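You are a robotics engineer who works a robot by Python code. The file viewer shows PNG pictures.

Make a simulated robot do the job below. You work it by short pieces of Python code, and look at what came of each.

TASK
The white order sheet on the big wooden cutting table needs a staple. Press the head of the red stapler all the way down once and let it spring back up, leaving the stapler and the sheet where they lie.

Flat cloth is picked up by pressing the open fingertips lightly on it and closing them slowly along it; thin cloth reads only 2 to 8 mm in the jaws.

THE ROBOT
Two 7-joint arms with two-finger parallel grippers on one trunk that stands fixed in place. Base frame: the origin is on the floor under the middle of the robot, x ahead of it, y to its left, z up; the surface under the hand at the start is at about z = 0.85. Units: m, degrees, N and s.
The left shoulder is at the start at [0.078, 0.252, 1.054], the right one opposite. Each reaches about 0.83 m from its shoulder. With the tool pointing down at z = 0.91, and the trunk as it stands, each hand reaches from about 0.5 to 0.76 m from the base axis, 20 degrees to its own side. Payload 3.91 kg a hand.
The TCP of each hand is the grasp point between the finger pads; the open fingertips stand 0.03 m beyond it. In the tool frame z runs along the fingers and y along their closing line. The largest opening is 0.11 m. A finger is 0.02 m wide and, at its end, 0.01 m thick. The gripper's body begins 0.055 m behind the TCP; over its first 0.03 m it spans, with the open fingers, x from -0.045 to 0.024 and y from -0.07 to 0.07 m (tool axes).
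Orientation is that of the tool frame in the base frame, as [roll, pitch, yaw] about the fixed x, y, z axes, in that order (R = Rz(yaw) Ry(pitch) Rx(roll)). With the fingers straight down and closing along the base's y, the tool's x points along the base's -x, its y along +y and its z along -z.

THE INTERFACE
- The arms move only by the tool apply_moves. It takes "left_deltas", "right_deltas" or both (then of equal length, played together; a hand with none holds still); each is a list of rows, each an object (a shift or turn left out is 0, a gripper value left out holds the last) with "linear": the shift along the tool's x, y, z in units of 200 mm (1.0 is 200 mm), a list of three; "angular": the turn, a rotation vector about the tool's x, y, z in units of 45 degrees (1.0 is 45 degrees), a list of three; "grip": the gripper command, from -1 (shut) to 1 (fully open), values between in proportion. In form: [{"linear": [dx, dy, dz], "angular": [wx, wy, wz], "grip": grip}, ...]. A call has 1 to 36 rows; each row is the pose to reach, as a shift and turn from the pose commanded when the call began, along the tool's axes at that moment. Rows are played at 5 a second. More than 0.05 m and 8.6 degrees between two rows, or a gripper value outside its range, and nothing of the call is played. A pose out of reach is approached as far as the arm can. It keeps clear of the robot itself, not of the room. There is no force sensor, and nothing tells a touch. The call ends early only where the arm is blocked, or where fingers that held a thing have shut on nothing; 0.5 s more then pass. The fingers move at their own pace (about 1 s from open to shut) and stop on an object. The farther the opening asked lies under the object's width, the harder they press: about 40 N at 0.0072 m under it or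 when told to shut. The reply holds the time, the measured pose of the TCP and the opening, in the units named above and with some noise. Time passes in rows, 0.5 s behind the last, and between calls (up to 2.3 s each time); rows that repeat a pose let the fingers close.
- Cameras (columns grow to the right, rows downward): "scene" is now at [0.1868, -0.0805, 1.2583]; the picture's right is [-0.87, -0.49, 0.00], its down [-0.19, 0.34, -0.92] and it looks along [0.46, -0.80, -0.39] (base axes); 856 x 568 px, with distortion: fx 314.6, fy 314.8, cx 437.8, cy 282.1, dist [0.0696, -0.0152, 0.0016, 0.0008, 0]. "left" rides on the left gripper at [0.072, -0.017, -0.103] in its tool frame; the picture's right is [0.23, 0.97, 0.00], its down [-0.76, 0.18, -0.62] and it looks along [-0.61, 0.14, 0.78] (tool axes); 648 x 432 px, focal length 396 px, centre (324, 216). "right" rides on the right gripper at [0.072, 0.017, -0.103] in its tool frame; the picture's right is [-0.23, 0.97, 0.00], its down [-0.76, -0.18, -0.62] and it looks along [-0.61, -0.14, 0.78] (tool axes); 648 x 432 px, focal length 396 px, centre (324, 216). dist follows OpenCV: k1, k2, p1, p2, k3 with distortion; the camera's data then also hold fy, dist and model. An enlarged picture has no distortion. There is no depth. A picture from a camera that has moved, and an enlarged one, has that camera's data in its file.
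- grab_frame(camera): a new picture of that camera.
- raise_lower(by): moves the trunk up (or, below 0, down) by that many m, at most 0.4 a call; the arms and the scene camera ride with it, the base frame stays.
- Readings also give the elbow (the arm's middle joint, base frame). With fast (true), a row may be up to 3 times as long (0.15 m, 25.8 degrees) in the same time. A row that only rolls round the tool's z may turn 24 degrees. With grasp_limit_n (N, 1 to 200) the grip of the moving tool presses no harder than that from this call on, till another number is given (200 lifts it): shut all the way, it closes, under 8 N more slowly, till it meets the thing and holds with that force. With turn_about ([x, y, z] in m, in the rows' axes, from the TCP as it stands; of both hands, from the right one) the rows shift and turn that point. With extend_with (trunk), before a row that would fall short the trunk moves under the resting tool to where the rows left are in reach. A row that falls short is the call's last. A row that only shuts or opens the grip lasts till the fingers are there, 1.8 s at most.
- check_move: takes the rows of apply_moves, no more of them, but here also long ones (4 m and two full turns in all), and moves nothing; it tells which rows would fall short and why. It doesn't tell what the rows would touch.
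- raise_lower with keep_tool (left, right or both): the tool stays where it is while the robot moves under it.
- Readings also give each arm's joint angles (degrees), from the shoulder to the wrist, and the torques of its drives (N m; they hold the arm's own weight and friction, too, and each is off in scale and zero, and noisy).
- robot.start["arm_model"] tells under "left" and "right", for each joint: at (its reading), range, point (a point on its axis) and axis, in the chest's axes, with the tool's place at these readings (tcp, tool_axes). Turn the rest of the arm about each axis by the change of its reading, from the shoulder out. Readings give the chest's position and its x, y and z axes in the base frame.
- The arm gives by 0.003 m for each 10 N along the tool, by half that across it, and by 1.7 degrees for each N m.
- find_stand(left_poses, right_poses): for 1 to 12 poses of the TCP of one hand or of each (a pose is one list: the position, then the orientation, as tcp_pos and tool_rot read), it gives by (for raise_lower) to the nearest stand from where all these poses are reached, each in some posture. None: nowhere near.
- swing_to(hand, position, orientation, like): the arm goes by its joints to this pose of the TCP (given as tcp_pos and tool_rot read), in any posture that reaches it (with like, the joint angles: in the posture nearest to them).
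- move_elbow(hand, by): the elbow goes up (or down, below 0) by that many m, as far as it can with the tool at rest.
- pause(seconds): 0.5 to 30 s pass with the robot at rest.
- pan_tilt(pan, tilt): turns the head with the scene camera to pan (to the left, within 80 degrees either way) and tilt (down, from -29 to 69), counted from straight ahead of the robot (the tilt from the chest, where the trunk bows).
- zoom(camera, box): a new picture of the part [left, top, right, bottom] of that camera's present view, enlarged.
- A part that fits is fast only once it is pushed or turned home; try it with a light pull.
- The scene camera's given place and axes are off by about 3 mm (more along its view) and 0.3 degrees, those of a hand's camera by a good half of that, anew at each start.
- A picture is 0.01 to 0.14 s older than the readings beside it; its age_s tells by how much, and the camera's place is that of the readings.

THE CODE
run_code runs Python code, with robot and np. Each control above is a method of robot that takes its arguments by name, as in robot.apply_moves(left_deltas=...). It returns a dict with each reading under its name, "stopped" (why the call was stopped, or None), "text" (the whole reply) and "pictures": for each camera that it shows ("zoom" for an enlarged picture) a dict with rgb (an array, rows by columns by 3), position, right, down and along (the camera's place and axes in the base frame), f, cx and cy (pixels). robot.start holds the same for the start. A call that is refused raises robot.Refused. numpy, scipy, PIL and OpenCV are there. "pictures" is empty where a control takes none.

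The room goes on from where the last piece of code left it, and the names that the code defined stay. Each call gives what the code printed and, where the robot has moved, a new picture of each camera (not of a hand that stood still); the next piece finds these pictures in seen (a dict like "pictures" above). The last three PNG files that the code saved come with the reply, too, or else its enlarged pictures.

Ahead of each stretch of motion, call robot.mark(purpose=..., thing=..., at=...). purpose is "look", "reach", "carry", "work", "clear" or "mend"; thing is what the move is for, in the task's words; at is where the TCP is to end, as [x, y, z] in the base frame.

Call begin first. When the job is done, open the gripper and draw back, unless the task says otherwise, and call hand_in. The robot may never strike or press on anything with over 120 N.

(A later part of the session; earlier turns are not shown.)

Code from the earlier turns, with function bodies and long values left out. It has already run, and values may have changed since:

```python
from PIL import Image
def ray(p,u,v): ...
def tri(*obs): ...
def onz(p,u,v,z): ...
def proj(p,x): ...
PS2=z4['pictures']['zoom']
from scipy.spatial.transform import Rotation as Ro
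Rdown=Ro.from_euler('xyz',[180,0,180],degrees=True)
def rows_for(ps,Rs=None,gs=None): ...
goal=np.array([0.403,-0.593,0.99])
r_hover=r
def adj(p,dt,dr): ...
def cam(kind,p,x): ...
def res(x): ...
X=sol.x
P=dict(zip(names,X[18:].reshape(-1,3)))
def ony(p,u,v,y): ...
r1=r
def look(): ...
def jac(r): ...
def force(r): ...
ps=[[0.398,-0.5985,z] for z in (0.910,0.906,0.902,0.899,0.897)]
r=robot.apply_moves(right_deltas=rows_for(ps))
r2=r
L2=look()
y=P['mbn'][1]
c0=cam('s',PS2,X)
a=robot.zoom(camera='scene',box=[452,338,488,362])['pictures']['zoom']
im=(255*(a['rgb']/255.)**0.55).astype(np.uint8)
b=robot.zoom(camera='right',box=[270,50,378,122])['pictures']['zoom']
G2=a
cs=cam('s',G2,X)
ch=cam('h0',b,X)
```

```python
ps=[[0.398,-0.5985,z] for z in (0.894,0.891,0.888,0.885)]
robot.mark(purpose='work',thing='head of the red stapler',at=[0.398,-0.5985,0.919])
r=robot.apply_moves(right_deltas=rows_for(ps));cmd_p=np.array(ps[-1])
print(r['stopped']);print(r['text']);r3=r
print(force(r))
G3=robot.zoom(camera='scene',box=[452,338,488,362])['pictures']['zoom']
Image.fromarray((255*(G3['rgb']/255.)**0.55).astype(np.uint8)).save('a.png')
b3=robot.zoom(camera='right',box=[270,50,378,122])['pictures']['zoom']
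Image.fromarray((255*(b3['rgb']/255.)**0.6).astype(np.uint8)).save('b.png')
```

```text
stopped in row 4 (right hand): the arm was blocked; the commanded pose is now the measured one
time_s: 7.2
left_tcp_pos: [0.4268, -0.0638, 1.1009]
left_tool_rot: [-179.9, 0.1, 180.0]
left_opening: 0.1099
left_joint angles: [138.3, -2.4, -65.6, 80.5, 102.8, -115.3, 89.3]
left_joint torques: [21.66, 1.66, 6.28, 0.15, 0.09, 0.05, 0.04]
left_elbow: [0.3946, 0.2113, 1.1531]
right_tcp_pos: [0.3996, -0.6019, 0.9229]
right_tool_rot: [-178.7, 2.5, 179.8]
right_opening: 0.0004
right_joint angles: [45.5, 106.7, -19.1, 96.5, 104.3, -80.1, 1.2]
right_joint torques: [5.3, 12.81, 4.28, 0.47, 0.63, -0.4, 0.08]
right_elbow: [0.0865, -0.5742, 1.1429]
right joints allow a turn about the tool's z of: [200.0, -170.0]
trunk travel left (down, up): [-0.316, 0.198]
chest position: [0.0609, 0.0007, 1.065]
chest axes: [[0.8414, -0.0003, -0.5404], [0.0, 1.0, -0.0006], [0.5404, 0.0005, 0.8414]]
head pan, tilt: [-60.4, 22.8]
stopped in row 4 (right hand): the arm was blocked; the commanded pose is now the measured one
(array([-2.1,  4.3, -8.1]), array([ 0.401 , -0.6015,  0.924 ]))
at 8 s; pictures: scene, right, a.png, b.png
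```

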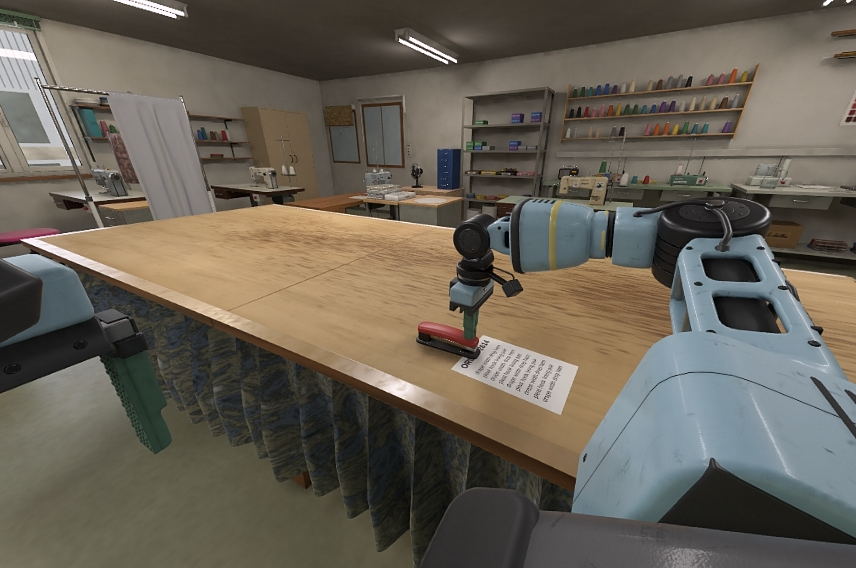

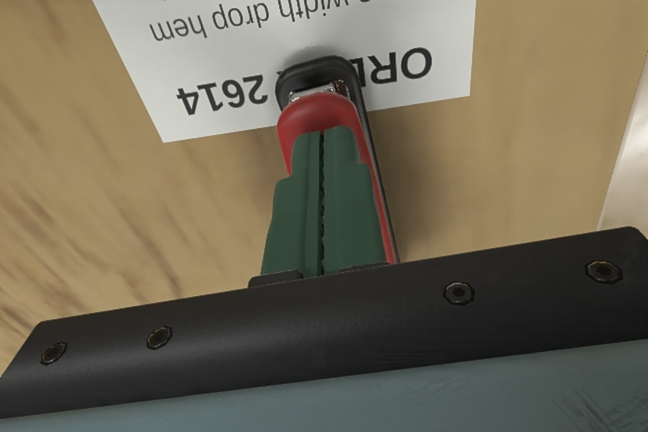

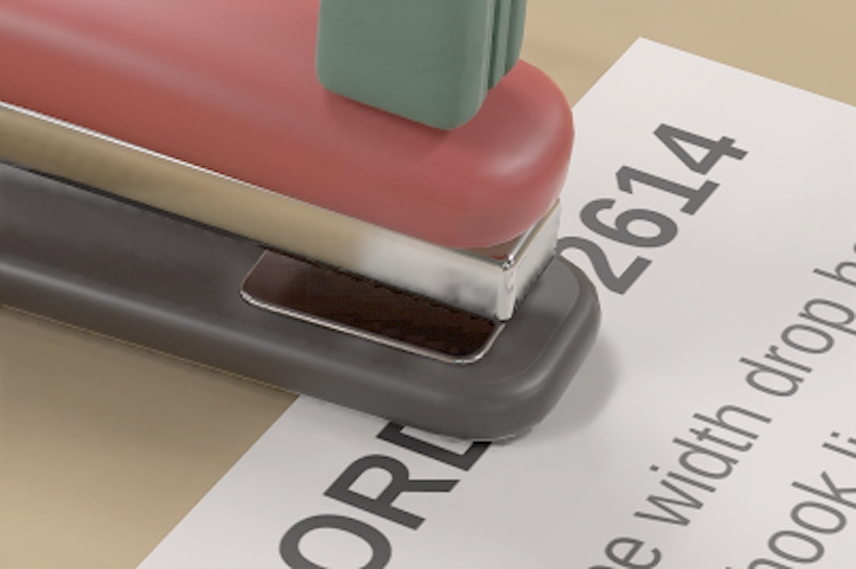

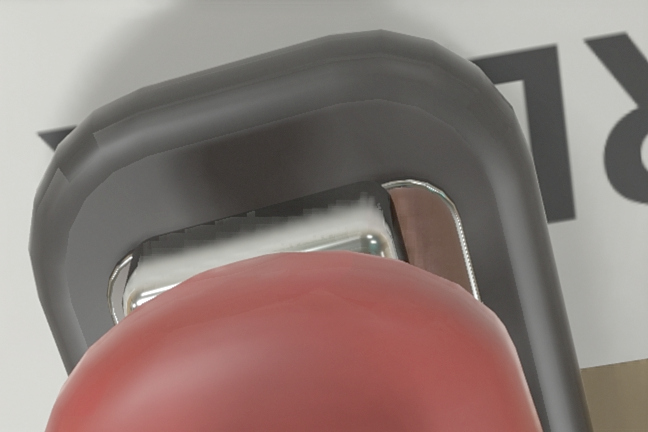

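```python
def inchest(r,p=None):
    C=np.array(r['chest axes']);return C@((np.array(r['right_tcp_pos']) if p is None else p)-r['chest position'])
C0=np.array(r_hover['chest axes']);c0p=np.array(r_hover['chest position'])
for nm,rr,cm in(('hover',r_hover,goal),('r1',r1,[0.398,-0.5985,0.914]),('r2',r2,[0.398,-0.5985,0.897]),('r3',r3,None)):
    pn=np.linalg.inv(C0)@inchest(rr)+c0p
    print(nm,'meas',rr['right_tcp_pos'],'with unloaded trunk',pn.round(4),'cmd',cm,force(rr)[0])
cs=cam('s',G3,X);ch=cam('h0',b3,X)
print('top corner',tri((cs,507,265),(ch,371,239)))
print('anvil corner',tri((cs,470,361),(ch,436,189)))
print('sheet corner',onz(cs,640,37,0.8522),P['sf'])
print(robot.check_move(right_deltas=[{'linear':[0,0,0]}]))
```

```text
hover meas [0.4032, -0.5907, 0.9892] with unloaded trunk [ 0.4032 -0.5907  0.9892] cmd [ 0.403 -0.593  0.99 ] [0. 0. 0.]
r1 meas [0.3975, -0.5986, 0.9222] with unloaded trunk [ 0.3983 -0.5993  0.9188] cmd [0.398, -0.5985, 0.914] [  0.    2.7 -13.6]
r2 meas [0.3981, -0.5985, 0.9223] with unloaded trunk [ 0.4007 -0.6005  0.9181] cmd [0.398, -0.5985, 0.897] [  4.    3.4 -45.1]
r3 meas [0.3996, -0.6019, 0.9229] with unloaded trunk [ 0.3999 -0.6023  0.9212] cmd None [-2.1  4.3 -8.1]
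top corner (array([ 0.3879, -0.5955,  0.8732]), [0.0004, 0.0004])
anvil corner (array([ 0.3907, -0.5915,  0.8603]), [0.0003, 0.0003])
sheet corner [ 0.4053 -0.6847  0.8522] [ 0.39936676 -0.6812204   0.8521739 ]
{'stopped': None, 'text': 'every row is in reach', 'every row is in reach': '', 'pictures': {}}
at 8 s; pictures: scene
```

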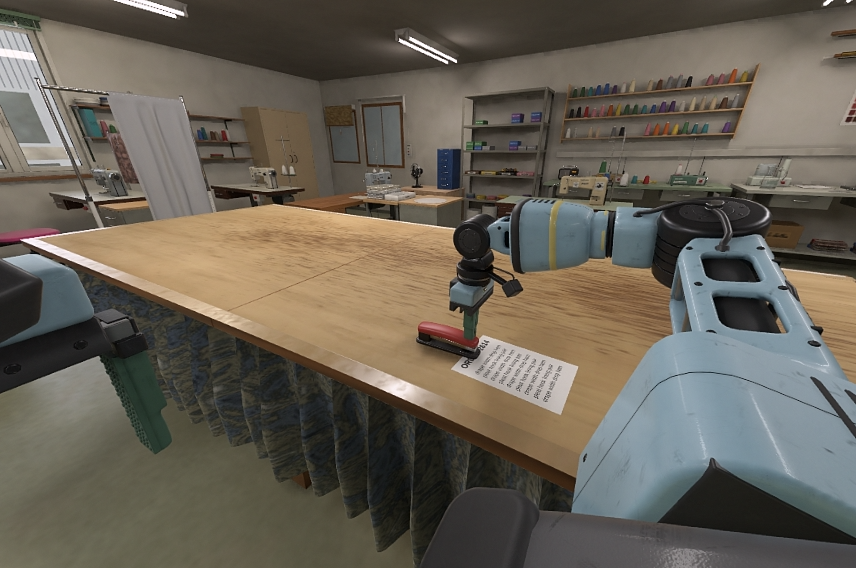

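```python
cmd_p=np.array(r3['right_tcp_pos']);cmd_R=Ro.from_euler('xyz',r3['right_tool_rot'],degrees=True)
d=[[0.0003,0,0.004],[0.001,0,0.010],[0.0022,0,0.017],[0.0035,0,0.026],[0.0035,0,0.042],[0.002,0.003,0.068],[-0.002,0.009,0.098],[-0.007,0.017,0.126],[-0.012,0.025,0.148],[-0.015,0.03,0.16],[-0.016,0.032,0.164]]
ps=[cmd_p+np.array(x) for x in d]
fr=[0,0,0,0,0.1,0.3,0.5,0.7,0.9,1,1]
dv=(cmd_R.inv()*Rdown).as_rotvec()
Rs=[cmd_R*Ro.from_rotvec(dv*f) for f in fr]
rows=rows_for(ps,Rs)
for i,gv in zip(range(5,11),(-0.5,0,0.5,1,1,1)):rows[i]['grip']=gv
robot.mark(purpose='clear',thing='head of the red stapler',at=ps[-1].tolist())
r=robot.apply_moves(right_deltas=rows);cmd_p=ps[-1];cmd_R=Rdown
print(r['text'])
F=robot.zoom(camera='scene',box=[410,312,490,366])['pictures']['zoom']
F2=robot.zoom(camera='scene',box=[430,320,590,426])['pictures']['zoom']
Image.fromarray(F['rgb']).save('a.png');Image.fromarray(F2['rgb']).save('b.png')
```

```text
time_s: 10.1
left_tcp_pos: [0.427, -0.0638, 1.0989]
left_tool_rot: [-179.9, 0.1, 180.0]
left_opening: 0.1099
left_joint angles: [138.2, -2.4, -65.7, 80.6, 102.8, -115.2, 89.3]
left_joint torques: [21.16, 1.72, 5.82, 0.28, 0.08, 0.06, 0.02]
left_elbow: [0.3946, 0.2113, 1.1531]
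right_tcp_pos: [0.3867, -0.5683, 1.0833]
right_tool_rot: [179.7, -0.4, -179.8]
right_opening: 0.1099
right_joint angles: [40.8, 118.0, 0.8, 90.1, 118.3, -99.2, 0.2]
right_joint torques: [7.51, 15.6, 7.18, -2.08, 0.08, -0.13, 0.09]
right_elbow: [0.0887, -0.5478, 1.2108]
right joints allow a turn about the tool's z of: [190.0, -170.0]
trunk travel left (down, up): [-0.316, 0.198]
chest position: [0.0619, 0.0002, 1.0643]
chest axes: [[0.841, 0.0, -0.541], [0.0, 1.0, 0.0], [0.541, 0.0, 0.841]]
head pan, tilt: [-60.4, 22.8]
at 10 s; pictures: scene, right, a.png, b.png
```

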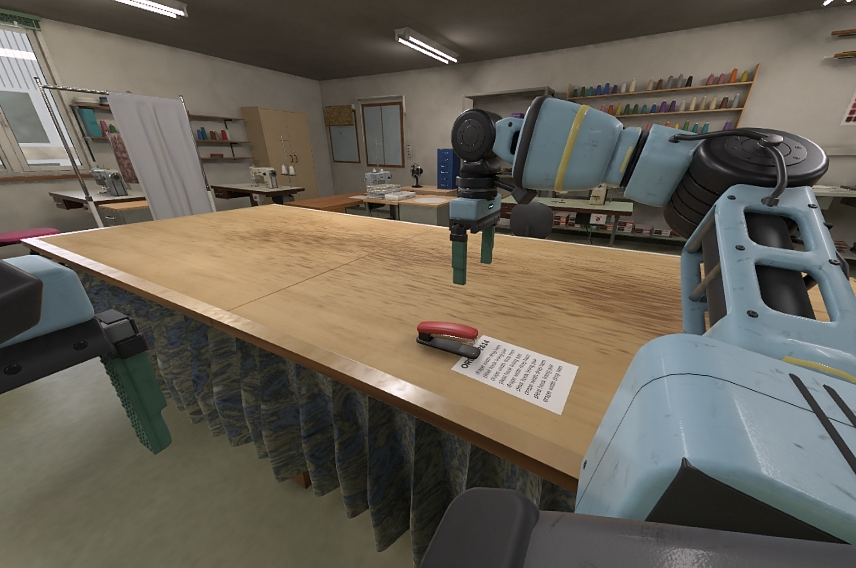

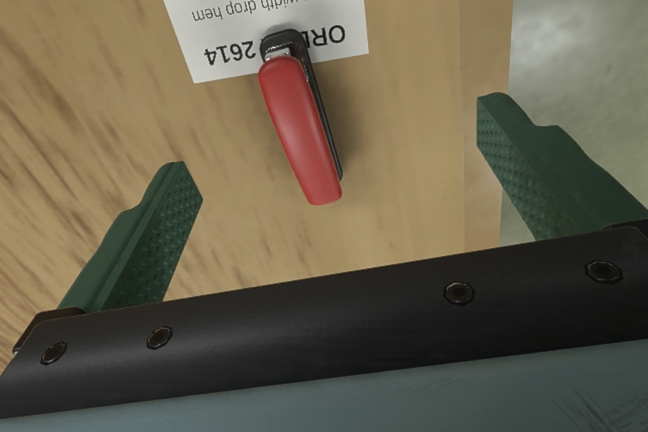

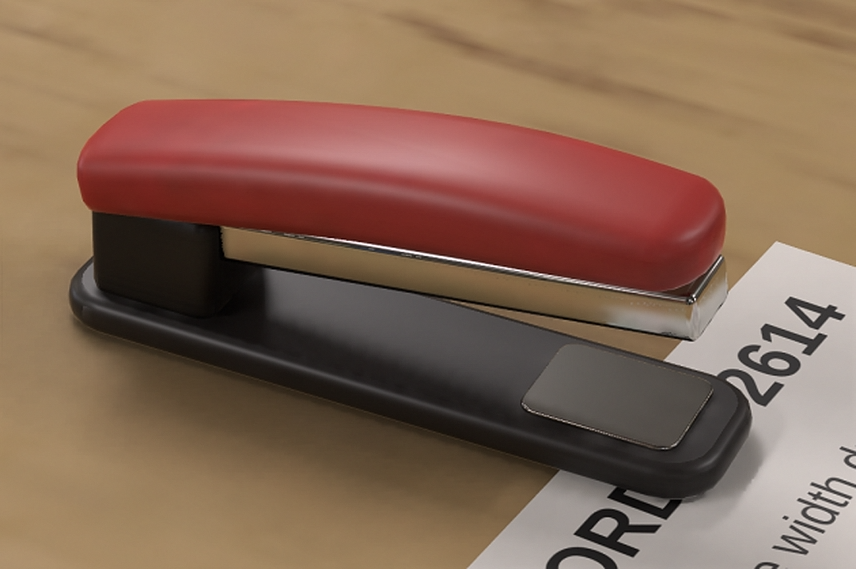

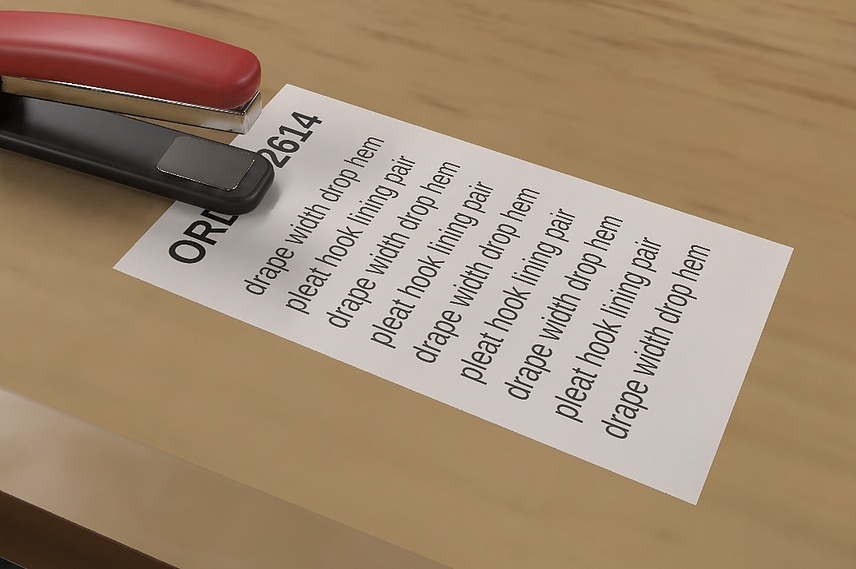

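```python
c=cam('s',F2,X);N={}
for k,uv in(('sn',(113,267)),('sf',(286,83)),('s3',(794,248)),('s4',(696,505))):
    N[k]=onz(c,*uv,0.8522);print(k,(N[k]-P[k]).round(4))
an=lambda Q:np.degrees(np.arctan2(*(Q['sn']-Q['s4'])[1::-1]))
print('sheet turn',an(N)-an(P))
c=cam('s',F,X);a_=onz(c,663,448,P['anf'][2]);print('stapler',(a_-P['anf']).round(4))
print('nose',ony(c,693,301,P['mtn'][1]+a_[1]-P['anf'][1]),P['mtn'])
```

```text
sn [ 0.0014 -0.0043  0.    ]
sf [ 0.0061 -0.0041  0.    ]
s3 [ 0.0049 -0.0104  0.    ]
s4 [ 0.0011 -0.0092  0.    ]
sheet turn 1.347994168846598
stapler [ 0.0045 -0.0044 -0.    ]
nose [ 0.3879 -0.5935  0.8947] [ 0.38427867 -0.5890544   0.89413708]
at 10 s; pictures: none, as the robot has not moved
```

Request:
hand_in()

```text
Handed in.
```

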